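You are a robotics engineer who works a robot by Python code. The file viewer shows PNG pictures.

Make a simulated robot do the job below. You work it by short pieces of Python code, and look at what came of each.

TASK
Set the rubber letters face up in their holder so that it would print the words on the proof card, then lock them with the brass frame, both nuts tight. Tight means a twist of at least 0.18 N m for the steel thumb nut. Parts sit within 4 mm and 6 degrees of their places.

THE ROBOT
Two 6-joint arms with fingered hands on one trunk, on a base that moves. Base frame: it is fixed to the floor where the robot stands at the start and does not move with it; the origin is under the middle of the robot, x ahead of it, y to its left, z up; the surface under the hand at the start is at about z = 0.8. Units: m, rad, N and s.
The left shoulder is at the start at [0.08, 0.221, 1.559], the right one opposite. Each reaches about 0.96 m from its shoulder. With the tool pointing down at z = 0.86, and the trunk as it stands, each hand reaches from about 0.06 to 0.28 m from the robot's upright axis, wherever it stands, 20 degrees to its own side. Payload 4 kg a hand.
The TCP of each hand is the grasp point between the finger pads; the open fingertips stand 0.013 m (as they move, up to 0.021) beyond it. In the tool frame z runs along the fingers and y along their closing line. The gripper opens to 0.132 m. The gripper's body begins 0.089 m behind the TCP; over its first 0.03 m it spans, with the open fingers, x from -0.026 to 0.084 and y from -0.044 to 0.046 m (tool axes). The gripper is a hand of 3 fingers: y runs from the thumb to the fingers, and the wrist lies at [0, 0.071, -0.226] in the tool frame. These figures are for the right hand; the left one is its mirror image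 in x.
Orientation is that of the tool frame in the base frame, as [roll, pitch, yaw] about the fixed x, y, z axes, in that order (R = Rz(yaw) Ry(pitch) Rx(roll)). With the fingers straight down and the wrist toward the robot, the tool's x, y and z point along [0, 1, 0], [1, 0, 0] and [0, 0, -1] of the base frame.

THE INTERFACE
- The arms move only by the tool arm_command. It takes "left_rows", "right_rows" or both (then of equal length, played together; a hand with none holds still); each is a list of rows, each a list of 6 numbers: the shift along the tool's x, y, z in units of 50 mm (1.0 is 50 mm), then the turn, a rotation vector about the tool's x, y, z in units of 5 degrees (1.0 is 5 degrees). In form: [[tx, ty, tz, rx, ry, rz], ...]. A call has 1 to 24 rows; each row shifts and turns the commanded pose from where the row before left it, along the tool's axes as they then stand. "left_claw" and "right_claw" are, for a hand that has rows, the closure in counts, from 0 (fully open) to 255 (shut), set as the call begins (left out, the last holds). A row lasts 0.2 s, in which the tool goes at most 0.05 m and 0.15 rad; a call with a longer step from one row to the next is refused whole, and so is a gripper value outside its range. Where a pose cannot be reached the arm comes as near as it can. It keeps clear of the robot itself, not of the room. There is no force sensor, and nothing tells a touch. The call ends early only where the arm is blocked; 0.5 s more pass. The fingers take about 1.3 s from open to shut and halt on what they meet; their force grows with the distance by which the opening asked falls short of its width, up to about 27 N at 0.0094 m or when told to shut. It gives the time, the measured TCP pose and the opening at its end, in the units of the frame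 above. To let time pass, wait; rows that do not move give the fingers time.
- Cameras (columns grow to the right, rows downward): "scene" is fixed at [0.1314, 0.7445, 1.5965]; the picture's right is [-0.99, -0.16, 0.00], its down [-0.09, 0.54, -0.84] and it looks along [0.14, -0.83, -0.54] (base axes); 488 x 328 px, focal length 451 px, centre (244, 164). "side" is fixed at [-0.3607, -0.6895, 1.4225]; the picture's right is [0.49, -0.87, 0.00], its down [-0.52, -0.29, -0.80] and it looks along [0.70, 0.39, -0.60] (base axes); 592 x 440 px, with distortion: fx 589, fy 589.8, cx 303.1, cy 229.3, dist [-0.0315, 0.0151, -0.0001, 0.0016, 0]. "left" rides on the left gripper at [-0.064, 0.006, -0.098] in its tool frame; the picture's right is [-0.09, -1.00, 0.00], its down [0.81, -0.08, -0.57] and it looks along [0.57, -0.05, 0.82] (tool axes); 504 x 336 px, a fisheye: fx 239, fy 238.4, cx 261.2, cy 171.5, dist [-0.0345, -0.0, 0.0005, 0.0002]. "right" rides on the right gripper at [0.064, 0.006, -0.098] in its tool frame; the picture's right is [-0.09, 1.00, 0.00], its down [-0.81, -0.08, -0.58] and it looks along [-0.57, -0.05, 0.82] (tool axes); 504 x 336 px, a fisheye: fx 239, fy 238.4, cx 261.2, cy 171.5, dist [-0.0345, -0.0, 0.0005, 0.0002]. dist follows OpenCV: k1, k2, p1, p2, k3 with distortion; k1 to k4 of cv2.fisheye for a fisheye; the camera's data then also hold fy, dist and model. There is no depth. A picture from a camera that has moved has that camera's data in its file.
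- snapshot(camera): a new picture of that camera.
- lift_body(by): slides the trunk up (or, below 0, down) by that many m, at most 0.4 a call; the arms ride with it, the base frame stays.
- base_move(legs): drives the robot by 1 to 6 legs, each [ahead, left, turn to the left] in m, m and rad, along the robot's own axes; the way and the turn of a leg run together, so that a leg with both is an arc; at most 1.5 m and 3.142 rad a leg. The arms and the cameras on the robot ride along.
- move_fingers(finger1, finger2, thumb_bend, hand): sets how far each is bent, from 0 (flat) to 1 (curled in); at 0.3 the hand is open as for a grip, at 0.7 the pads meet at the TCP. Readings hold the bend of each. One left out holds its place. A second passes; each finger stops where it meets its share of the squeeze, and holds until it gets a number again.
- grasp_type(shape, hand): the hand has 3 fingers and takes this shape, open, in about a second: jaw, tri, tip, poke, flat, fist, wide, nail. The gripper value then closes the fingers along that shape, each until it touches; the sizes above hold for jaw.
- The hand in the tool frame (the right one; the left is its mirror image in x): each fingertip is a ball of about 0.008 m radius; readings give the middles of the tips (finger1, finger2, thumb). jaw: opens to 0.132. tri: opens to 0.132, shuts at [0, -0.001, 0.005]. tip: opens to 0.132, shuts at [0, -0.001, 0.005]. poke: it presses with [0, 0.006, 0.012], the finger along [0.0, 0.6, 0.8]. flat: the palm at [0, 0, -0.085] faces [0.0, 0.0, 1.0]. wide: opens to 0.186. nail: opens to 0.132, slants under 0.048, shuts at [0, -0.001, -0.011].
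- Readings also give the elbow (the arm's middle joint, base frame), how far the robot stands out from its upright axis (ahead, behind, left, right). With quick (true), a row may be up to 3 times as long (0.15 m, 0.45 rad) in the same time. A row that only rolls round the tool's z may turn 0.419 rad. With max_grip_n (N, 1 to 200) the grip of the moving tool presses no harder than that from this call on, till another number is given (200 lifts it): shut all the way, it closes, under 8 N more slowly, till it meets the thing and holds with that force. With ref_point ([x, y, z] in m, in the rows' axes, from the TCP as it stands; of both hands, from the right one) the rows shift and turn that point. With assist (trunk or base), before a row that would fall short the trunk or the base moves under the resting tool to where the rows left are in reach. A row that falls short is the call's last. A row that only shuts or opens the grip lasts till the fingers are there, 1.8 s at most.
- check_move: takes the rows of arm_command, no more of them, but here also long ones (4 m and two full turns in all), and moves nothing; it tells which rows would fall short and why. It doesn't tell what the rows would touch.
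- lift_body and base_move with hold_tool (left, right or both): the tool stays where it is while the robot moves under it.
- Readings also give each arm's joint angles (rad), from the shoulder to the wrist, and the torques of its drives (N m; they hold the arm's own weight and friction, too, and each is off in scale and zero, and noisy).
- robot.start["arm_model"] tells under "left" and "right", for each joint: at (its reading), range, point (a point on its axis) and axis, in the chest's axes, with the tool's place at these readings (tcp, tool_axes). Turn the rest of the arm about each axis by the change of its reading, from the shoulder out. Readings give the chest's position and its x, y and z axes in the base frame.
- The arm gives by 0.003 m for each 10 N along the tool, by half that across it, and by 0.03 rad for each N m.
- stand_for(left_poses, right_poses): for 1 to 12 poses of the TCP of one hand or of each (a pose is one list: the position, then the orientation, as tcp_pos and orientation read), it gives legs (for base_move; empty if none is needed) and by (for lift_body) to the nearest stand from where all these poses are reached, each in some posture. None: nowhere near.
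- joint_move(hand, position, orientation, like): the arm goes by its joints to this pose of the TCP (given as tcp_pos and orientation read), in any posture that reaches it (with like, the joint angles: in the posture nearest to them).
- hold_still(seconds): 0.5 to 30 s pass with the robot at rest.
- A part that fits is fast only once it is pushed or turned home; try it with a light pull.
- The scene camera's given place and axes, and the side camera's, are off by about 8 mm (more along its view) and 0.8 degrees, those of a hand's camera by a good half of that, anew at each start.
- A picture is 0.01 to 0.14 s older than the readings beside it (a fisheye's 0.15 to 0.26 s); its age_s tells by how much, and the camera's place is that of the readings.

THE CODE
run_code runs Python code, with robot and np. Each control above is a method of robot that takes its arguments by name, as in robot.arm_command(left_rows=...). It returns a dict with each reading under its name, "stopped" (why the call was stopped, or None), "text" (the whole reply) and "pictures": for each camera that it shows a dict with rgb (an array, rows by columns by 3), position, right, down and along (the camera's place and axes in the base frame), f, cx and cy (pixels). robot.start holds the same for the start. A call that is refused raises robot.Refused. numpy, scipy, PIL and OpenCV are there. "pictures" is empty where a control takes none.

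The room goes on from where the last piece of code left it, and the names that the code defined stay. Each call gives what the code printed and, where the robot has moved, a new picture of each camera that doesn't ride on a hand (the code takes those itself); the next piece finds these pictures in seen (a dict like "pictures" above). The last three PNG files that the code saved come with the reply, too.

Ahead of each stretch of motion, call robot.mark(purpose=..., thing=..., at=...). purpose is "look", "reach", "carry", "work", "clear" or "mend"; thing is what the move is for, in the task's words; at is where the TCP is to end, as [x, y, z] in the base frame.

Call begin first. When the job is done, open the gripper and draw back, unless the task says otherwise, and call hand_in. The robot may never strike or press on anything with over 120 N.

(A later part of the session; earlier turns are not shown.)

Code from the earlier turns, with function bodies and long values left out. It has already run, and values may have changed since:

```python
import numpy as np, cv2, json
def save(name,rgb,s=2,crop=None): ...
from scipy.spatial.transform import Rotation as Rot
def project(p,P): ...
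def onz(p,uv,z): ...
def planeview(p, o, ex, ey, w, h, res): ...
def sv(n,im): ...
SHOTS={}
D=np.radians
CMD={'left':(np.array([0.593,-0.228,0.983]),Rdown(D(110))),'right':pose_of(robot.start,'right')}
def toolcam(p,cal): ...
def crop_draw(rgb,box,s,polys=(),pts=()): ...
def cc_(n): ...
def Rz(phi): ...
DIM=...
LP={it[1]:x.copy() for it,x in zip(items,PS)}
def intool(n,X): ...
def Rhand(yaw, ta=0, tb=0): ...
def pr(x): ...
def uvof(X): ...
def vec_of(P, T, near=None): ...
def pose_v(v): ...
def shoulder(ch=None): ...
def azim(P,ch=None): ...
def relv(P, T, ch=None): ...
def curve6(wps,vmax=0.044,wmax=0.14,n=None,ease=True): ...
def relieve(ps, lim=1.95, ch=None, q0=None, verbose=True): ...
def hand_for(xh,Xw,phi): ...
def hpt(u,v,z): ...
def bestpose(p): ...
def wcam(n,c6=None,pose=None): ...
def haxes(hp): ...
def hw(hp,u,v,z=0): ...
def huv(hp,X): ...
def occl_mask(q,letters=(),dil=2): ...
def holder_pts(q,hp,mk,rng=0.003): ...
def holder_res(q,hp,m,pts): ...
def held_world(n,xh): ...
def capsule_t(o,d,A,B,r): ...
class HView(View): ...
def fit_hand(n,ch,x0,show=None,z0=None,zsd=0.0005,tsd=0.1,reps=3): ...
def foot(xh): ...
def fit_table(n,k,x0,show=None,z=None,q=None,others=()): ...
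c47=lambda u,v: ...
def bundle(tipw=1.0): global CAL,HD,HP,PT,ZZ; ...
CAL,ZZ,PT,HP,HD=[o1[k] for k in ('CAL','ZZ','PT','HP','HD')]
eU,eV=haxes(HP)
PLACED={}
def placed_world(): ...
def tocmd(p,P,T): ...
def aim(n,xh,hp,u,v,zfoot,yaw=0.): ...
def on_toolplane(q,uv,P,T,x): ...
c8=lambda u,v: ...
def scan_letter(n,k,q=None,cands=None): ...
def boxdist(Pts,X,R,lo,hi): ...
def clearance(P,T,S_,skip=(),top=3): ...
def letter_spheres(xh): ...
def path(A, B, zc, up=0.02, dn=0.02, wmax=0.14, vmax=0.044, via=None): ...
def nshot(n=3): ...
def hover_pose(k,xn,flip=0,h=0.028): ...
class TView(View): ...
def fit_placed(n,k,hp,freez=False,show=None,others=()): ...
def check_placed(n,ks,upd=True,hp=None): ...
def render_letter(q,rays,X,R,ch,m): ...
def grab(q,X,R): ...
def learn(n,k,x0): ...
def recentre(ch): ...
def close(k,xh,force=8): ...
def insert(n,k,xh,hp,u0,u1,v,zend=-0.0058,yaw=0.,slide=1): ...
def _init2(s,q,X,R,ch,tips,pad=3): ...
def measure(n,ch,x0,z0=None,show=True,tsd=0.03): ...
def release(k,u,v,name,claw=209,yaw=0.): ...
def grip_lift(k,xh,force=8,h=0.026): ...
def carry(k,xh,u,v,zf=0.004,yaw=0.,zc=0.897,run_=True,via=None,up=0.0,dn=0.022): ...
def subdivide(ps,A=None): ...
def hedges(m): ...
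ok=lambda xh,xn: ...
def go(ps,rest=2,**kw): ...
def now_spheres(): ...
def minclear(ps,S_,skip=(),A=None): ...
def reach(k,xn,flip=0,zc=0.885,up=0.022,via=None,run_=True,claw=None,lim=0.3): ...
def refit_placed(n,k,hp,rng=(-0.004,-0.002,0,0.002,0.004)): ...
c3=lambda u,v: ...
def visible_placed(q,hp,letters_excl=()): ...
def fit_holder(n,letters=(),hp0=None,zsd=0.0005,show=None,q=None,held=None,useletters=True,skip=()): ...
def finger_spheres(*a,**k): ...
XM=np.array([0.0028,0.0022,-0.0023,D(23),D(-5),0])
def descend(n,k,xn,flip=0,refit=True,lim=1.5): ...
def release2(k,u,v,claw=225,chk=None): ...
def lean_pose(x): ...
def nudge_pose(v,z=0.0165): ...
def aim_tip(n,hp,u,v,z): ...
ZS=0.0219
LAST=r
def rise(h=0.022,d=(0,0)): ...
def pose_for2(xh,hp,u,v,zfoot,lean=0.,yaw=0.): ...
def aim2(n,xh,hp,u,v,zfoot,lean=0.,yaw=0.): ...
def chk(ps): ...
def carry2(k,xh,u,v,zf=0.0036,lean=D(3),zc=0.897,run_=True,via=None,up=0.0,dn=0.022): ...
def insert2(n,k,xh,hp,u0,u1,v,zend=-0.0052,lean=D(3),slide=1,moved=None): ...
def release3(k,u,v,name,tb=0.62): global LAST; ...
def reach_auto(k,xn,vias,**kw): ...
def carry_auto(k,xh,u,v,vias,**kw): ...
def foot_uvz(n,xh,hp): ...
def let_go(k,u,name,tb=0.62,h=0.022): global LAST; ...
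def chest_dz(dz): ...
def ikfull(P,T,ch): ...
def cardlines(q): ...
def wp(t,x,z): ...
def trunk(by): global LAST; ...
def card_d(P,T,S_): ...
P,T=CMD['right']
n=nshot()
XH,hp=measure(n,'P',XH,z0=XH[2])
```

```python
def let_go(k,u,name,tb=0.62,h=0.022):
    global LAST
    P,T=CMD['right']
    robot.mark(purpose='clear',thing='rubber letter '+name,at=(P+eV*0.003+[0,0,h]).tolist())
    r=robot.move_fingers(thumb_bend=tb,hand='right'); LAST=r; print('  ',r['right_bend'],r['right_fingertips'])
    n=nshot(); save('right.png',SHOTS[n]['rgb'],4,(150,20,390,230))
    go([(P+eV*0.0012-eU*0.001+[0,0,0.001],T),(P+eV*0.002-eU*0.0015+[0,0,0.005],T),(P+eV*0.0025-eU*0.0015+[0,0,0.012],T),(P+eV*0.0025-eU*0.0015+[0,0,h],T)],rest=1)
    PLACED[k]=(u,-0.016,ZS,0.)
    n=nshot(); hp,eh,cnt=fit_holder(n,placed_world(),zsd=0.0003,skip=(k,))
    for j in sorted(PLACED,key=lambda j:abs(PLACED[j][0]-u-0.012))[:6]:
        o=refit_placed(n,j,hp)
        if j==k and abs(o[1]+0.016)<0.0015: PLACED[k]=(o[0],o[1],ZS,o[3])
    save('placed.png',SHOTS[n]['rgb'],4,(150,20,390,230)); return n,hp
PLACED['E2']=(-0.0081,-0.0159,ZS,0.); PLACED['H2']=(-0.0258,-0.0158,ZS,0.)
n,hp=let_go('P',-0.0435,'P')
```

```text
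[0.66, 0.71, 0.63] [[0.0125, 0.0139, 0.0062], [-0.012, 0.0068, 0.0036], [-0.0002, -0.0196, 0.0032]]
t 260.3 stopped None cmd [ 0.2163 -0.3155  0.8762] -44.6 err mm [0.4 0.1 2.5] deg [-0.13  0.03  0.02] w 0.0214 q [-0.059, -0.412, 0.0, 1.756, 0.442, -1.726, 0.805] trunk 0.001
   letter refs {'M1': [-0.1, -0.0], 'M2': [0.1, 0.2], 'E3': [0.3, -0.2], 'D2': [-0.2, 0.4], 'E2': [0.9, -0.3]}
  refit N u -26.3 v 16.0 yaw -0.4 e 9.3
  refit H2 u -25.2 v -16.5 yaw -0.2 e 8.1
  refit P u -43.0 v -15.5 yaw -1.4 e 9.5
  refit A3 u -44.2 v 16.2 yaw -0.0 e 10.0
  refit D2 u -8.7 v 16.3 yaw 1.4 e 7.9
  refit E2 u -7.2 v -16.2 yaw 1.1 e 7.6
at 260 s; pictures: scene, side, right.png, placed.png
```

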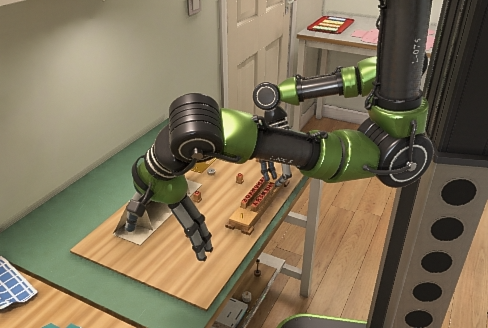

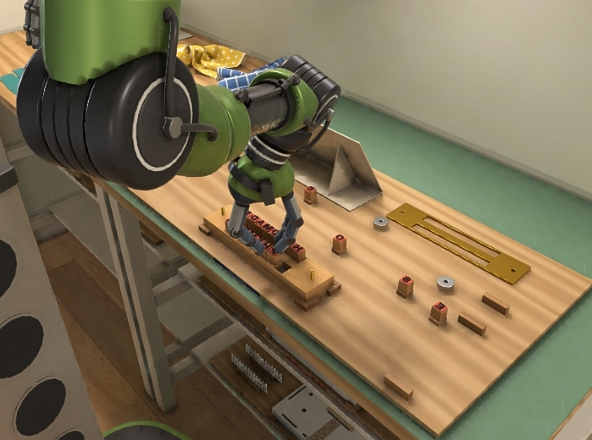

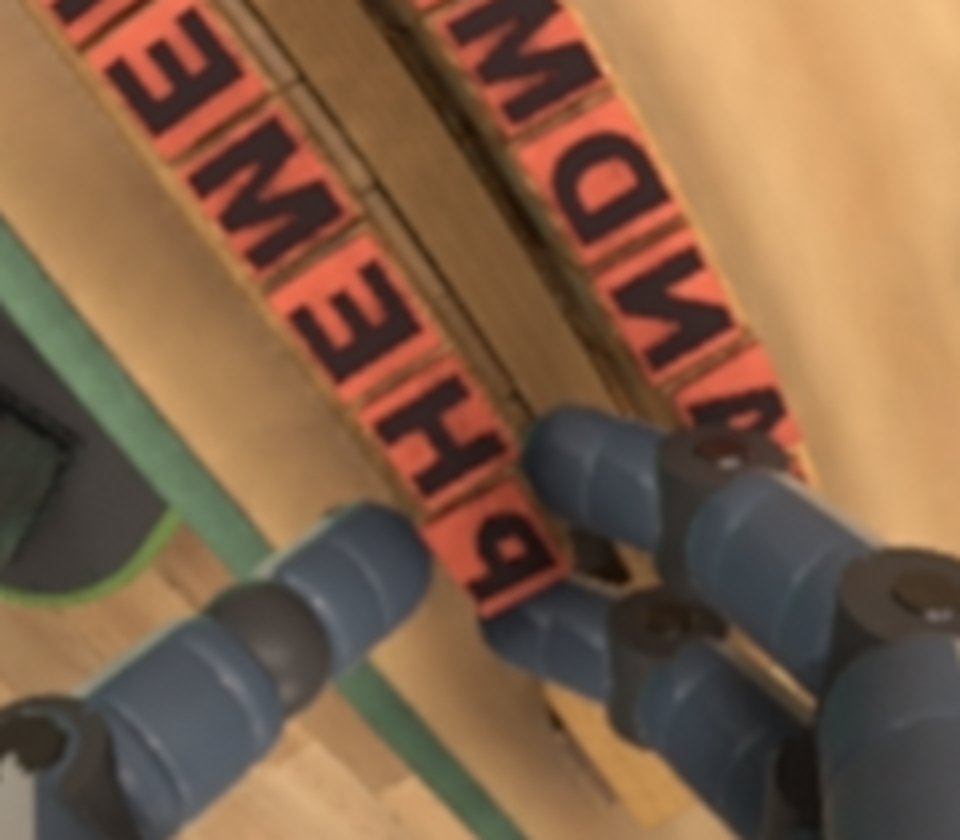

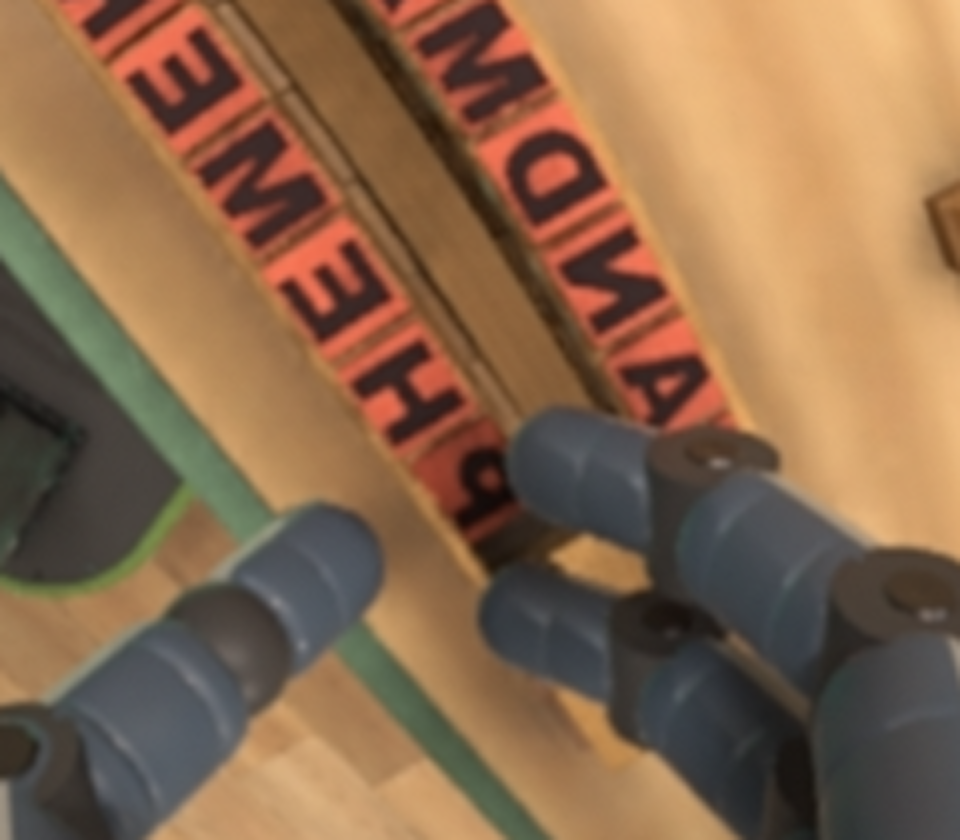

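```python
PLACED['E2']=(-0.0072,-0.0162,ZS,0.); PLACED['H2']=(-0.0252,-0.0164,ZS,0.)
n=reach_auto('E4',XM,[None,[(0.4,(0.25,-0.41))],[(0.4,(0.27,-0.41))]])
x,im=scan_letter(n,'E4'); sv('fit.png',im); KEEP_E4=n
```

```text
7 rows; lean max 4.5 end 0.4 elbow min 1.38 j6 -1.95..-1.83 |j7| 0.63 err 0.0000
  reach clear [('@P', 8.6), ('@H1', 10.9), ('@A3', 11.4), ('E4', 14.7)]
   None every row is in reach
7 rows; lean max 4.5 end 0.4 elbow min 1.38 j6 -1.95..-1.83 |j7| 0.63 err 0.0000
  reach clear [('@P', 8.6), ('@H1', 10.9), ('@A3', 11.4), ('E4', 14.7)]
t 262.3 stopped None cmd [ 0.2467 -0.5674  0.8637] -46.9 err mm [1.9 0.1 4.9] deg [-0.01  0.02 -0.21] w 0.0238 q [0.794, -0.049, 0.0, 1.407, 0.045, -1.969, 0.017] trunk 0.001
R106 E4 [(np.float64(6.2), -23), (np.float64(17.1), 156), (np.float64(17.6), -115), (np.float64(17.6), 67)] [ 0.251  -0.5675]
at 262 s; pictures: scene, side, right.png, fit.png
```

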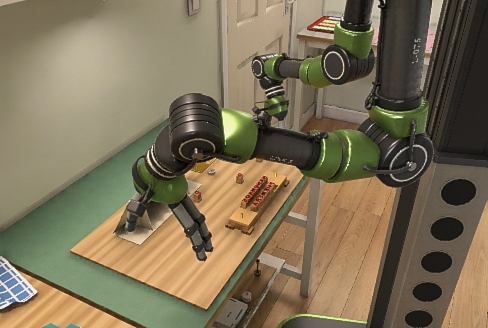

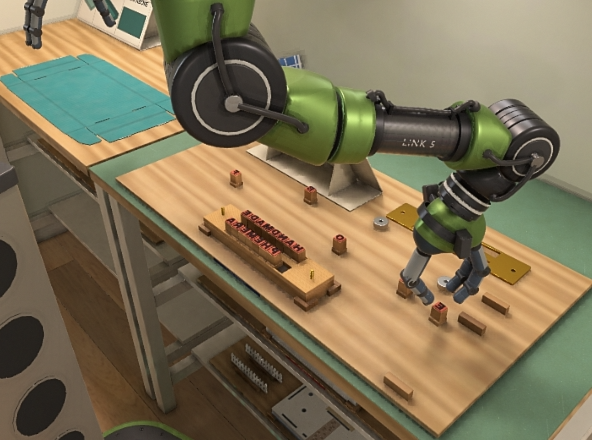

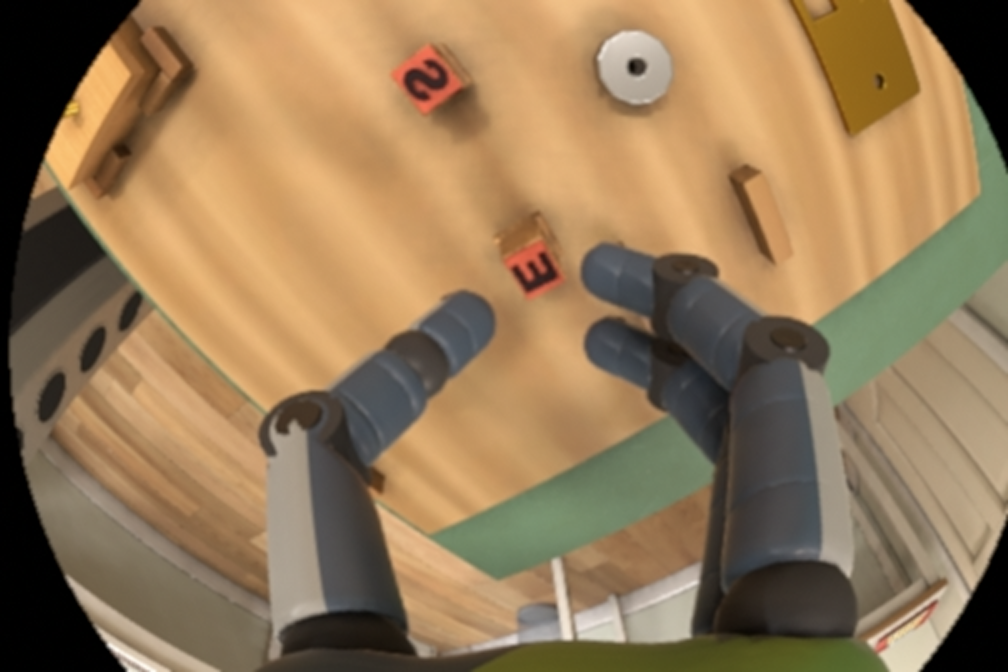

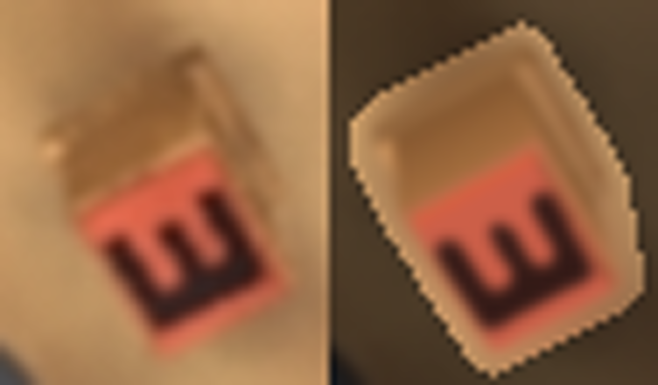

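```python
sd=[k for k in SHOTS if k.startswith('side')]; print(sd)
q=dict(cc_(sd[-1])); q['rgb']=seen['side']['rgb']
for uv in ((459,315),(461,313),(486,326),(484,329)):
    print(uv,[np.round(onz(q,np.array([uv],float),z)[0],4) for z in (0.820,0.826)])
print(project(q,np.r_[LP['E4'][:2],ZZ['g']]))
sv('a.png',crop_draw(SHOTS[sd[-1]]['rgb'],(400,270,520,350),8,[],[]))
qq=wcam('R106'); print(np.round(onz(qq,np.array([[309,121.5]]),0.822),4),np.round(onz(qq,np.array([[309,121.5]]),0.826),4))
sv('b.png',crop_draw(qq['rgb'],(280,70,420,160),7,[],[]))
```

```text
['side0', 'side1', 'side2', 'side3', 'side4', 'side5', 'side6', 'side7', 'side8', 'side9', 'side10', 'side11', 'side12', 'side13']
(459, 315) [array([ 0.267 , -0.5928,  0.82  ]), array([ 0.2607, -0.5937,  0.826 ])]
(461, 313) [array([ 0.2723, -0.5941,  0.82  ]), array([ 0.2659, -0.595 ,  0.826 ])]
(486, 326) [array([ 0.2644, -0.6324,  0.82  ]), array([ 0.2581, -0.633 ,  0.826 ])]
(484, 329) [array([ 0.2573, -0.6315,  0.82  ]), array([ 0.2512, -0.6321,  0.826 ])]
[[439.53247492 305.60452047]]
[[ 0.2722 -0.5912  0.822 ]] [[ 0.2727 -0.5893  0.826 ]]
at 262 s; pictures: a.png, b.png
```

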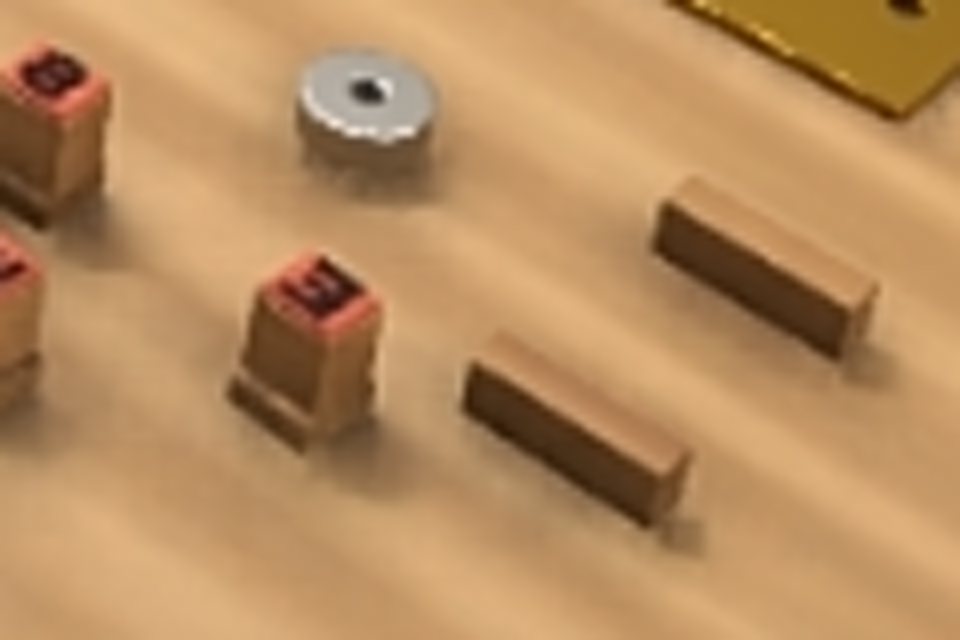

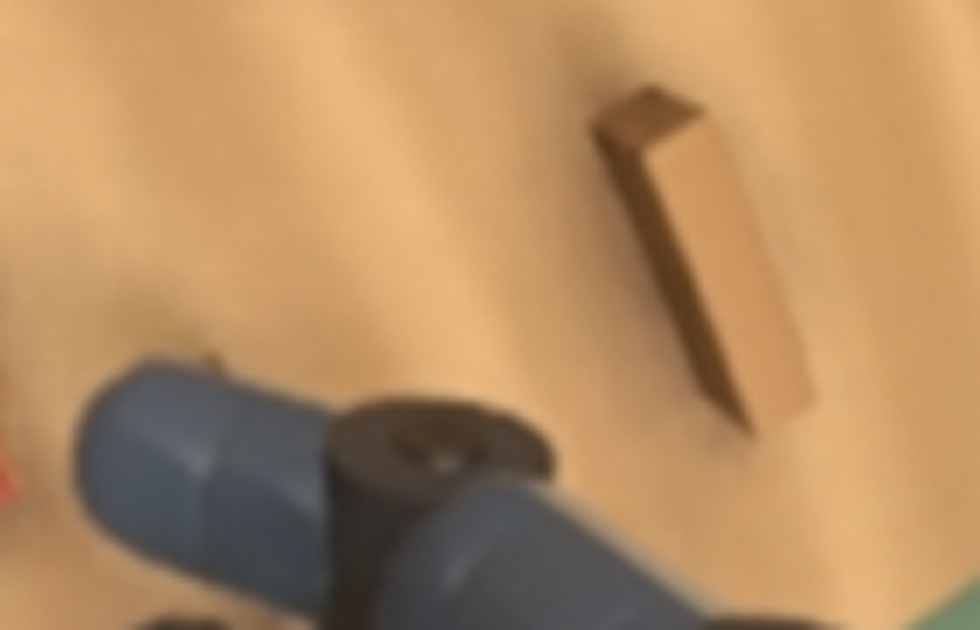

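```python
xh=descend(n,'E4',XM)
if ok(xh,XM): XH=grip_lift('E4',xh,h=0.022)
```

```text
E4 [ 0.251  -0.5675] -23.2 e 6.2 moved [ 0.5 -0.9]
clear [('n2', 35.6), ('S', 45.5), ('holder', 119.7)]
t 263.4 stopped None cmd [ 0.2461 -0.5682  0.8328] -46.1 err mm [-0.1  0.6  1.6] deg [-0.22  0.15 -0.1 ] w 0.0238 q [0.796, -0.014, 0.0, 1.267, 0.031, -1.866, -0.003] trunk 0.001
  before closing xyz mm [ 4.3  3.7 -2.7]  yaw,ta,tb [23.6 -4.9 -0.3] e 5.0 | by table height [ 6.   3.7 -5.4]
t 264.9 stopped None cmd [ 0.2461 -0.5682  0.8328] -46.1 err mm [-0.   0.7  1.6] deg [-0.22  0.15 -0.1 ] w 0.008 q [0.796, -0.014, 0.0, 1.267, 0.033, -1.866, -0.003] trunk 0.001
t 266.1 stopped None cmd [ 0.2461 -0.5682  0.8548] -46.1 err mm [-0.2 -0.7  1.6] deg [-0.22  0.15 -0.1 ] w 0.0083 q [0.798, -0.037, 0.0, 1.361, 0.033, -1.936, -0.002] trunk 0.001
  tips [[0.0125, 0.0123, 0.0048], [-0.0124, 0.0051, 0.0044], [0.0001, -0.0127, 0.0026]]
  held xyz mm [ 4.   2.4 -5.7]  yaw,ta,tb [27.8 -5.7 -2.3] e 5.4 foot [ 1.6  0.3 24. ]
at 266 s; pictures: scene, side, fit.png, right.png
```

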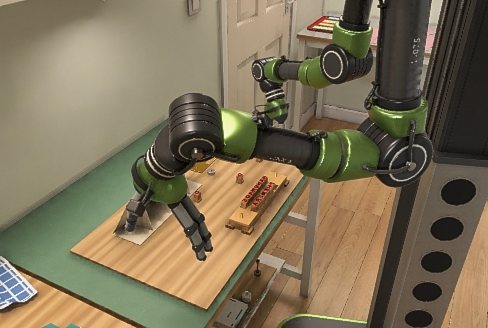

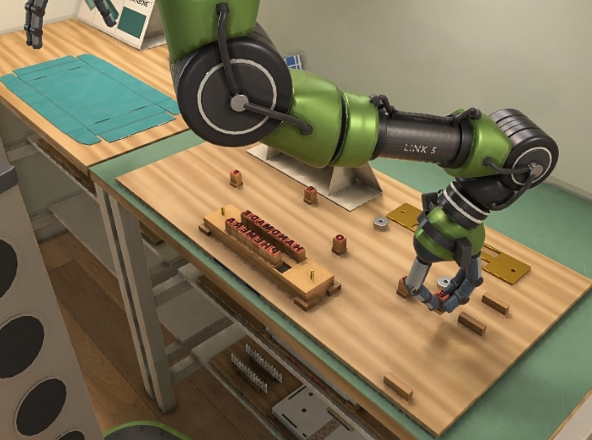

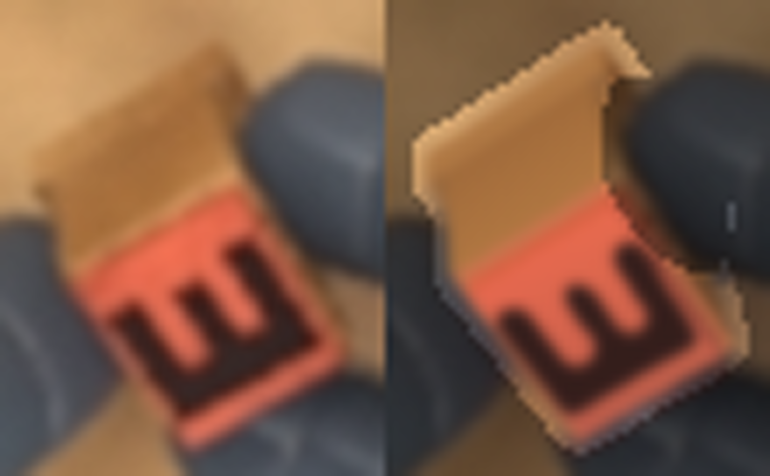

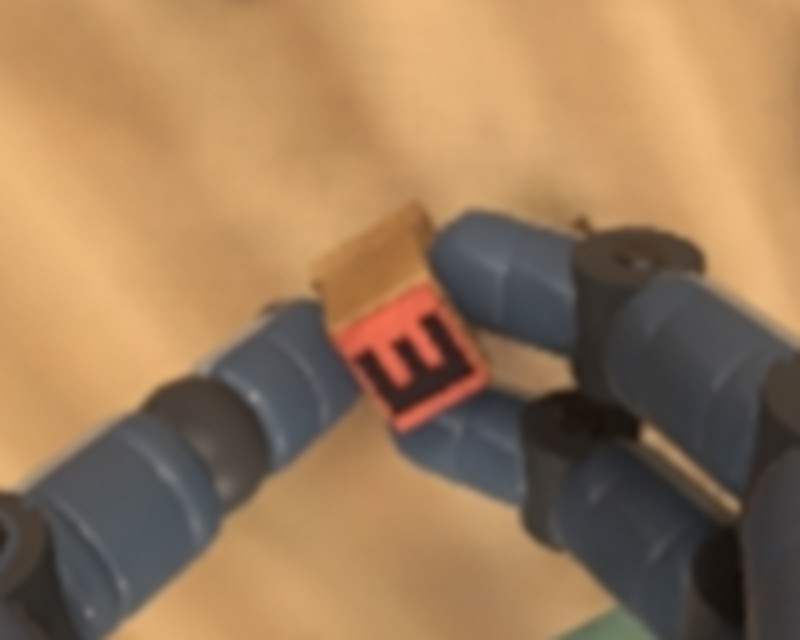

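```python
XH0=XH.copy()
n,XH,hp=carry_auto('E4',XH,-0.0655,-0.016,[None,[(0.55,(0.245,-0.42))],[(0.55,(0.265,-0.42))]],lean=D(2.5),zf=0.004)
for k in ('P','H2','H1'): o=refit_placed(n,k,hp)
save('right.png',SHOTS[n]['rgb'],4,(150,20,390,230))
```

```text
9 rows; lean max 6.2 end 0.0 elbow min 1.58 j6 -1.95..-1.70 |j7| 0.63 err 0.0000
  carry clear [('holder', 3.2), ('@H1', 5.0), ('@P', 5.3), ('@A3', 10.4)]
   None every row is in reach
9 rows; lean max 6.2 end 0.0 elbow min 1.58 j6 -1.95..-1.70 |j7| 0.63 err 0.0000
  carry clear [('holder', 3.2), ('@H1', 5.0), ('@P', 5.3), ('@A3', 10.4)]
t 268.6 stopped None cmd [ 0.2091 -0.3357  0.865 ] -46.3 err mm [0.7 0.3 3. ] deg [ 0.   -0.13 -0.24] w 0.0081 q [0.113, -0.445, 0.0, 1.737, 0.435, -1.703, 0.623] trunk 0.001
   letter refs {'E2': [0.2, -0.2], 'D2': [-0.2, -0.0], 'H2': [0.3, -0.0], 'N': [-0.1, -0.1], 'M2': [-0.0, 0.2]}
R109 xyz mm [ 4.9  2.2 -6.6]  yaw,ta,tb [27.3 -5.  -7.8] e 5.1 | holder d [-1.2  0.5  0.1] -0.13 e 0.22 [0 0 0 0 2 0 0 0 6 4 0 1] 
   foot uvz [-66.6 -15.7   6.1] top [-63.7 -17.4  35.7] yaw -0.8 lean u,v [ 5.5 -3.2]
  refit P u -42.5 v -15.7 yaw 0.2 e 8.1
  refit H2 u -24.9 v -16.4 yaw -0.0 e 9.5
  refit H1 u -61.6 v 15.5 yaw -0.2 e 8.8
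at 269 s; pictures: scene, side, hold.png, fit.png, right.png
```

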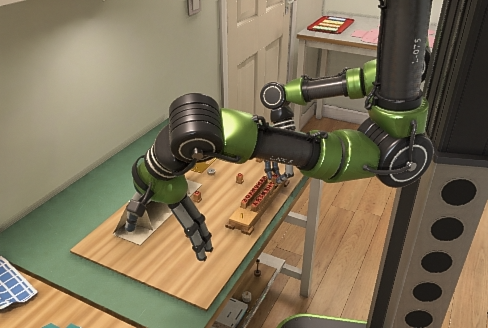

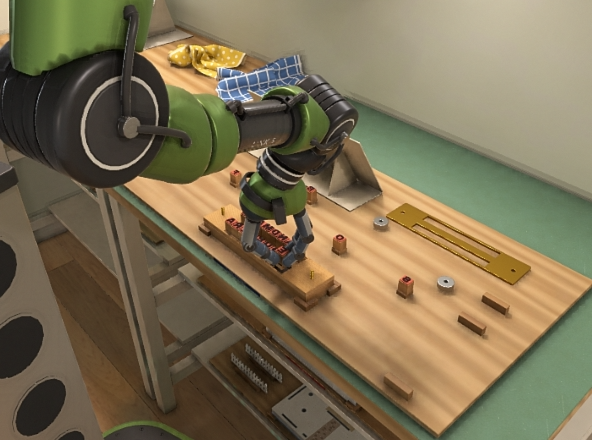

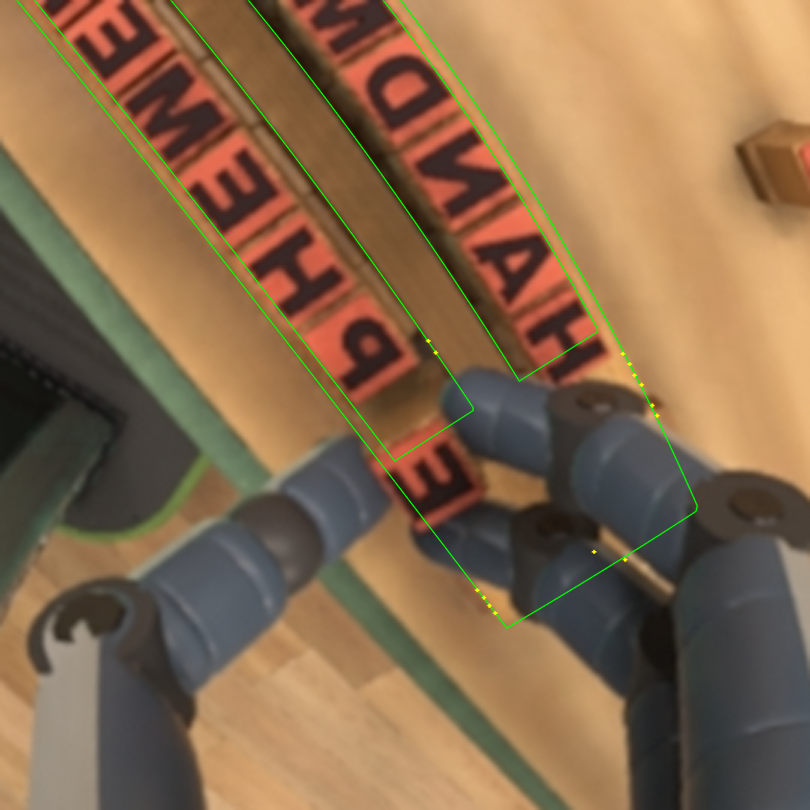

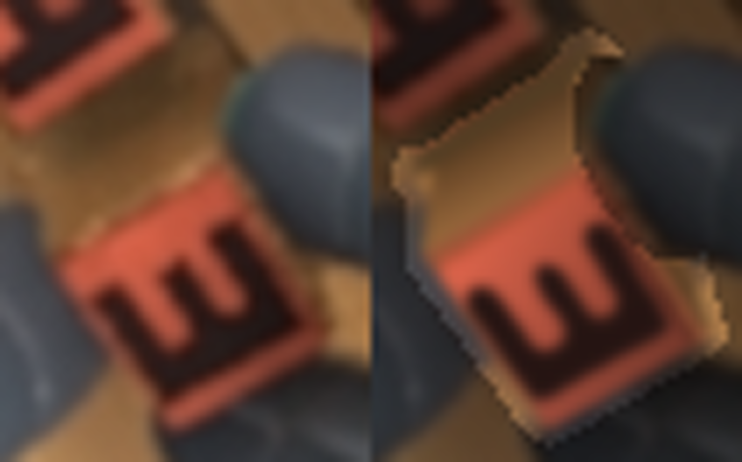

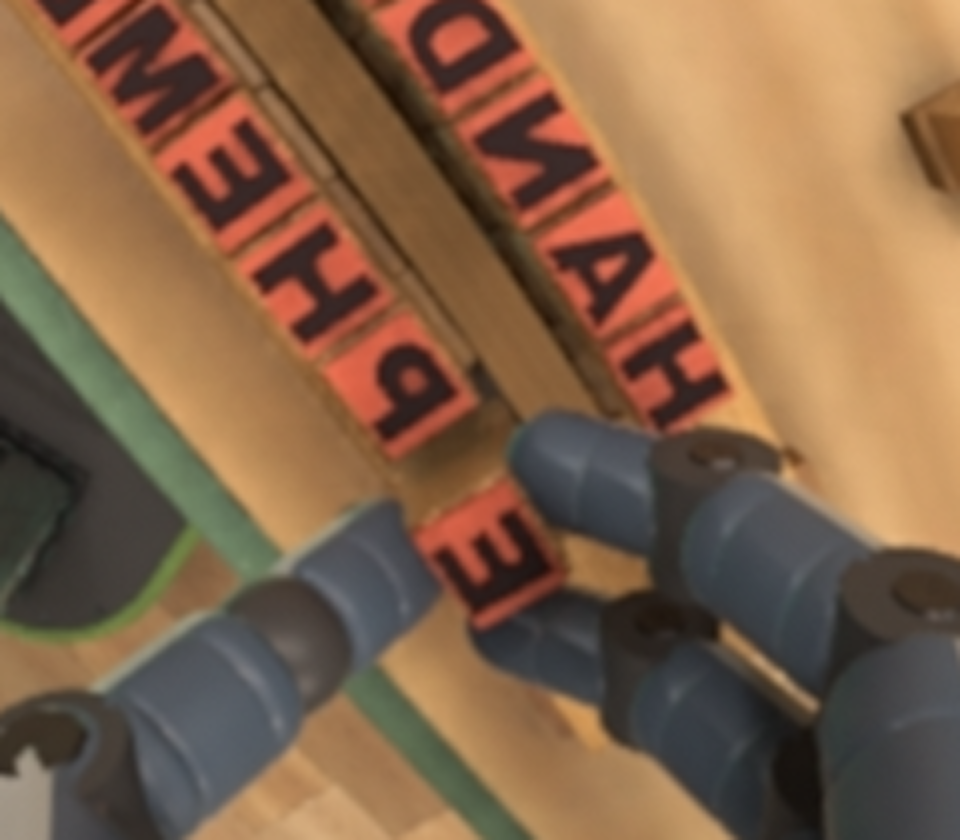

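```python
def boxlines(n,x):
    q=toolcam(SHOTS[n],CAL['right']); R=Rhand(*x[3:]); L=[]
    w=DIM['w']/2; H=DIM['H']
    for z,d in ((-H,DIM['df']/2),(-H+DIM['hf'],DIM['df']/2),(-0.001,DIM['d']/2)):
        c=np.array([[-w,-d,z],[w,-d,z],[w,d,z],[-w,d,z],[-w,-d,z]]); L.append(project(q,x[:3]+c@R.T))
    return L
def enh(im,g=2.2):
    im=im.astype(float); m=cv2.GaussianBlur(im,(0,0),6); return np.clip(128+(im-m)*g+(m-128)*0.4,0,255).astype(np.uint8)
box=(235,105,305,185)
A_=[crop_draw(enh(SHOTS[m]['rgb']),box,7,l,[]) for m,l in (('R108',[]),('R108',boxlines('R108',XH0)),('R109',[]),('R109',boxlines('R109',XH0)),('R109',boxlines('R109',XH)))]
A_=[np.array(a) for a in A_]
sv('a.png',np.concatenate([np.concatenate(A_[:2]+[A_[0]*0],1),np.concatenate(A_[2:],1)],0))
```

```text
at 269 s; pictures: a.png
```

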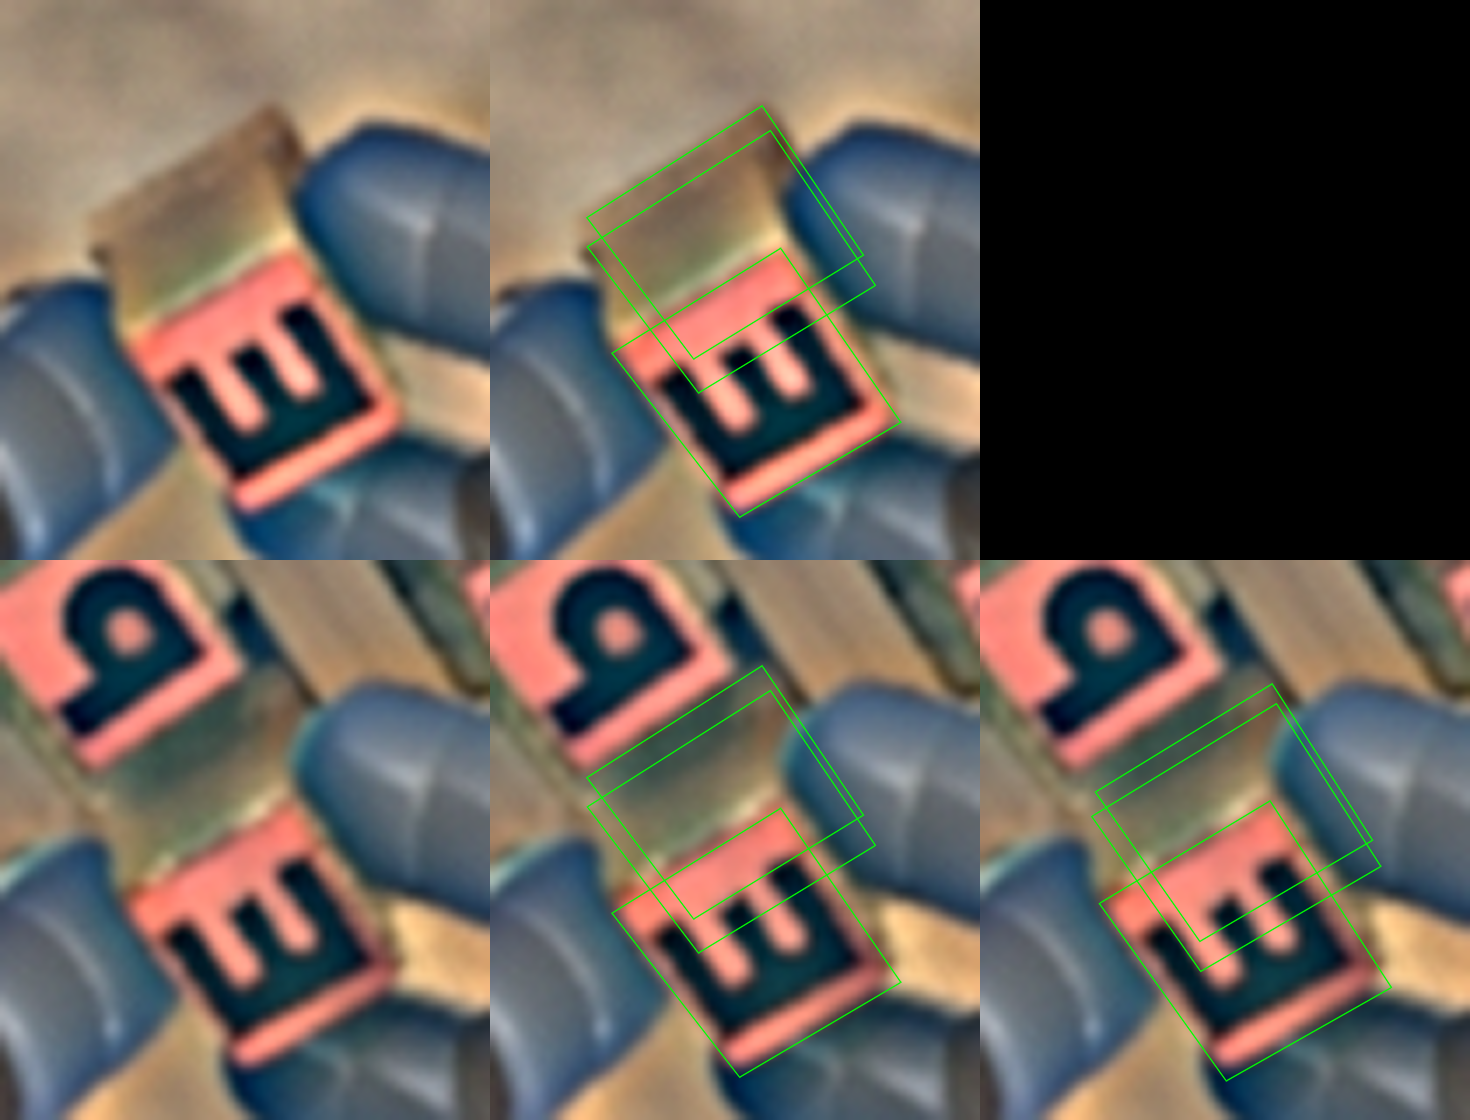

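```python
XH=np.array([.0044,.0023,-.0058,D(27.5),D(-5.6),D(-3.2)]); print(np.round(np.array(foot_uvz(n,XH,hp))*1000,1))
def pose_for3(xh,hp,u,v,zfoot,lean=0.,ly=0.):
    R=Rz(hp[3])@Rot.from_rotvec([lean,ly,0]).as_matrix(); X=hw(hp,u,v,zfoot)+R[:,2]*DIM['H']
    T=R@Rhand(*xh[3:]).T; return X-T@xh[:3],T
le,ly=D(2.8),D(1.5)
for z in (-0.005,-0.007): print(clearance(*pose_for3(XH,HP,-0.0615,-0.0161,z,le,ly),now_spheres(),top=4))
A=lambda u,z:tocmd(SHOTS[n],*pose_for3(XH,hp,u,-0.0161,z,le,ly))
go([A(-0.0622,0.004),A(-0.0612,0.002),A(-0.0612,0.0),A(-0.0613,-0.003),A(-0.0615,-0.0052)],rest=1)
n=nshot(); x,hp=measure(n,'E',XH,z0=XH[2],tsd=0.01)
for k in ('P','H2'): o=refit_placed(n,k,hp)
save('right.png',SHOTS[n]['rgb'],4,(150,20,390,230))
```

```text
[[-64.6 -16.    5.1]
 [-64.1 -17.4  34.9]]
[('@H1', 0.2), ('@P', 1.4), ('holder', 3.8), ('@A3', 6.0)]
[('@H1', -0.9), ('@P', 1.4), ('holder', 1.8), ('@A3', 5.8)]
t 270.4 stopped None cmd [ 0.2097 -0.3337  0.8545] -46.0 err mm [0.1 1.1 3.7] deg [-0.12  0.07 -0.18] w 0.0081 q [0.147, -0.435, 0.0, 1.693, 0.45, -1.689, 0.557] trunk 0.001
   letter refs {'E2': [0.1, -0.2], 'H2': [0.2, -0.2], 'D2': [-0.2, 0.1], 'N': [-0.2, 0.0], 'M2': [-0.0, 0.1]}
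R110 xyz mm [ 4.8  2.1 -6.9]  yaw,ta,tb [27.5 -5.2 -6.2] e 5.5 | holder d [-0.3 -0.1  0. ] -0.13 e 0.21 [0 0 0 0 0 0 0 0 6 9 0 1] 
   foot uvz [-62.9 -16.3  -3.2] top [-62.  -17.9  26.6] yaw -0.2 lean u,v [ 1.7 -3. ]
  refit P u -42.6 v -15.7 yaw 0.4 e 9.6
  refit H2 u -25.0 v -16.6 yaw -0.3 e 9.2
at 270 s; pictures: scene, side, hold.png, fit.png, right.png
```

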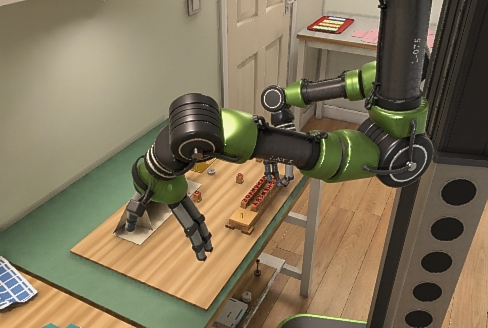

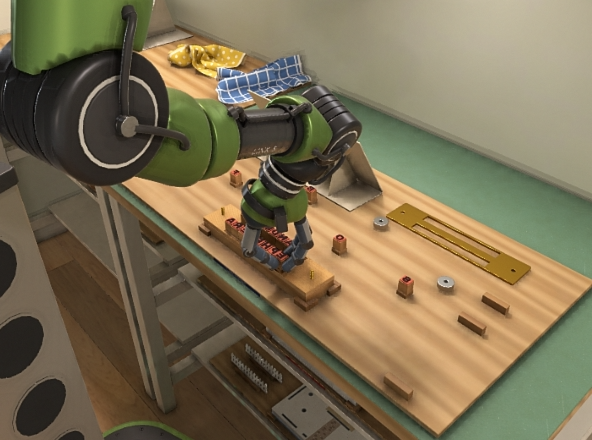

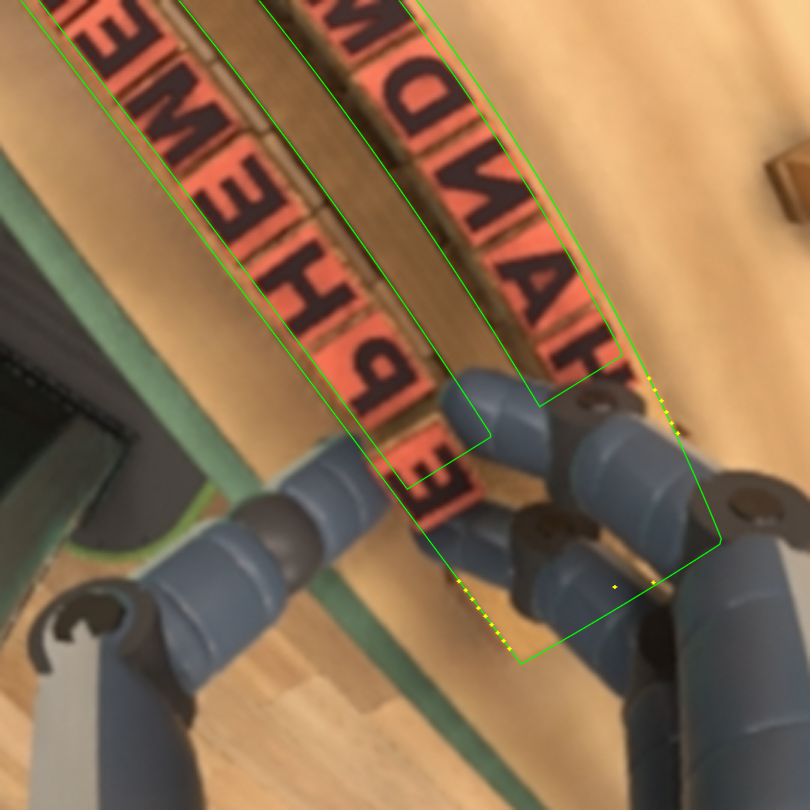

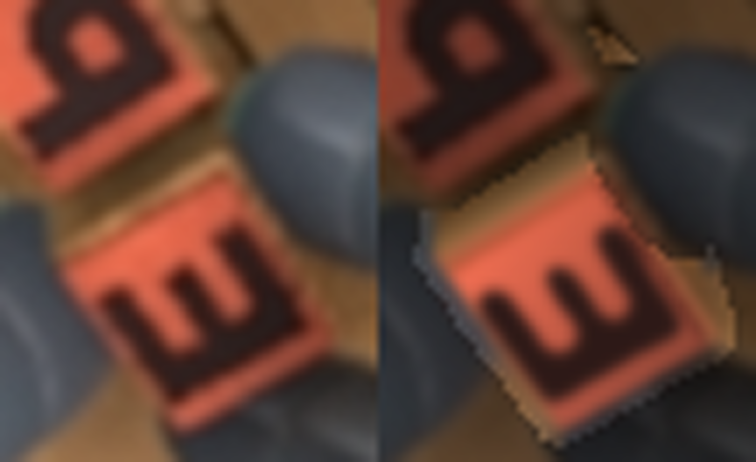

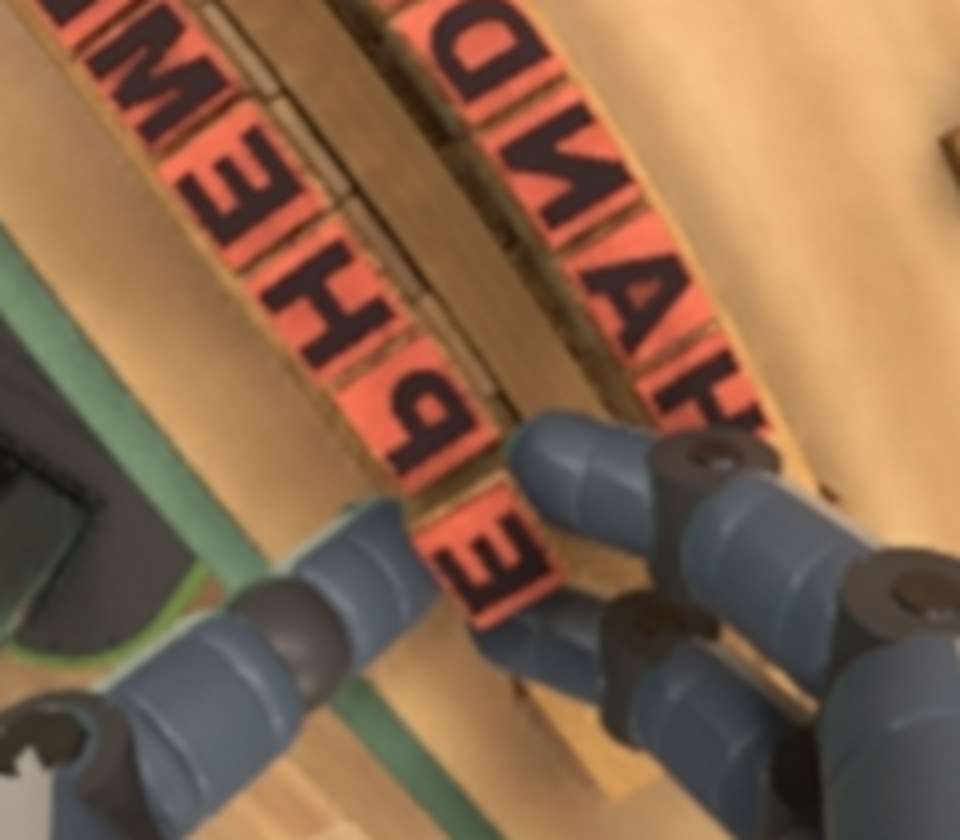

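```python
P,T=CMD['right']
go([(P+[0,0,-0.0012]+eU*0.0003,T)],rest=0)
n,hp=let_go('E4',-0.0618,'E')
```

```text
t 271.1 stopped None cmd [ 0.2098 -0.3334  0.8533] -46.0 err mm [-0.1  0.4  3.2] deg [-0.12  0.07 -0.18] w 0.0074 q [0.147, -0.433, 0.0, 1.688, 0.45, -1.686, 0.557] trunk 0.001
   [0.68, 0.71, 0.61] [[0.0125, 0.0123, 0.0048], [-0.0113, 0.0058, 0.0046], [0.0004, -0.0221, 0.0024]]
t 273.4 stopped None cmd [ 0.2117 -0.3356  0.8753] -46.0 err mm [0.  0.9 4.5] deg [-0.12  0.07 -0.29] w 0.0216 q [0.155, -0.45, 0.0, 1.77, 0.45, -1.749, 0.578] trunk 0.001
   letter refs {'D2': [-0.1, 0.3], 'N': [-0.4, 0.2], 'E2': [0.1, -0.4], 'H2': [0.1, -0.4], 'M2': [0.2, -0.0]}
  refit A3 u -44.3 v 16.2 yaw 0.4 e 8.6
  refit P u -42.8 v -15.8 yaw -0.1 e 7.2
  refit E4 u -60.9 v -15.6 yaw 0.8 e 7.7
  refit H1 u -62.9 v 16.1 yaw 2.1 e 8.6
  refit N u -26.4 v 16.0 yaw -0.0 e 8.2
  refit H2 u -25.1 v -16.7 yaw -0.1 e 9.1
at 273 s; pictures: scene, side, right.png, placed.png
```

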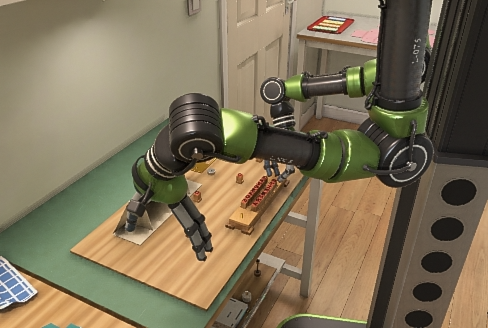

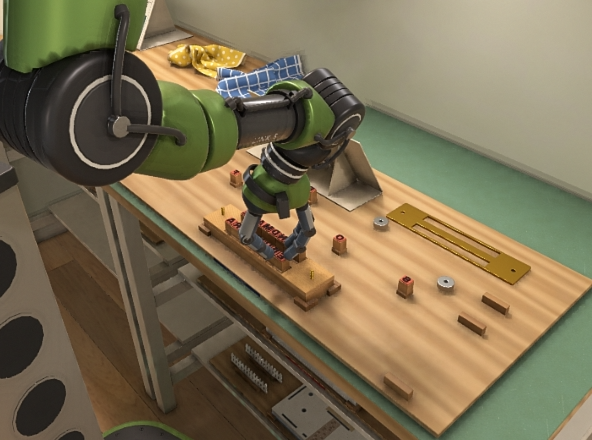

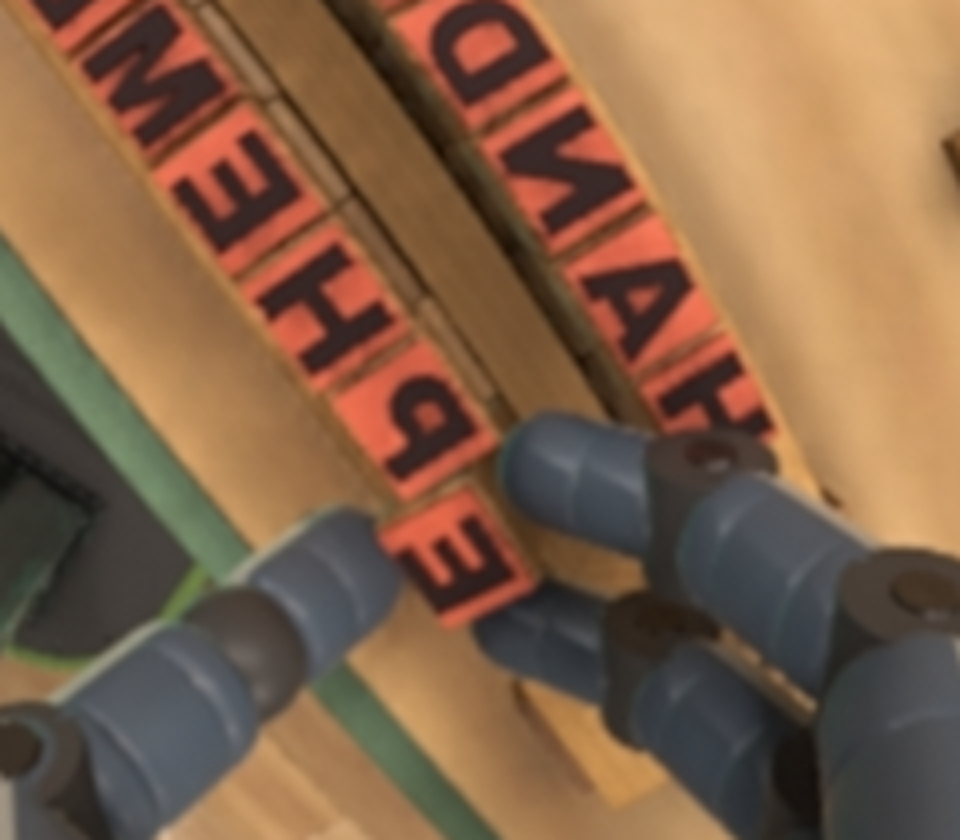

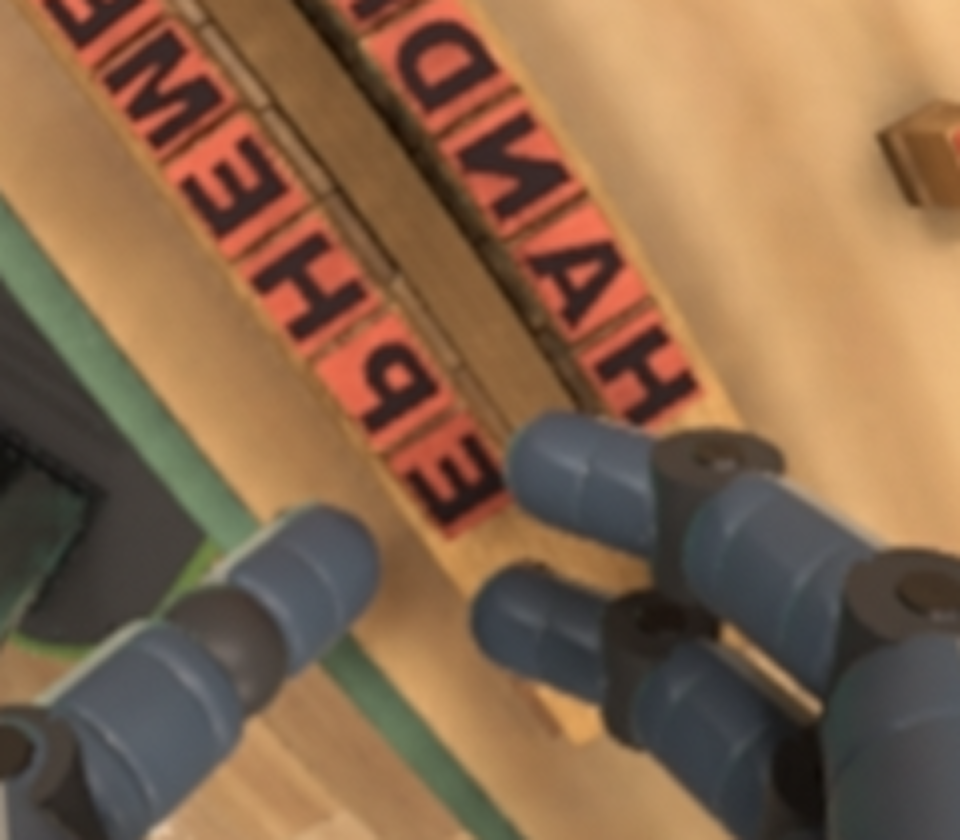

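```python
PLACED['H1']=(-0.0626,0.016,ZS,0.)
ims=[]
for nm in ('R98','R106','R76'):
    q=wcam(nm); o=hw(HP,-0.035,0.305,0.8156-HP[2]); im=planeview(q,o,-eU,-eV,0.29,0.09,0.0002); ims.append(im)
q=cc_('side13'); ims.append(planeview(q,o,-eU,-eV,0.29,0.09,0.0002))
sv('a.png',np.concatenate(ims,0))
sv('b.png',crop_draw(SHOTS['R98']['rgb'],(50,90,200,210),7,[],[]))
sv('c.png',crop_draw(SHOTS['side13']['rgb'],(380,195,540,295),7,[],[]))
```

```text
at 273 s; pictures: a.png, b.png, c.png
```

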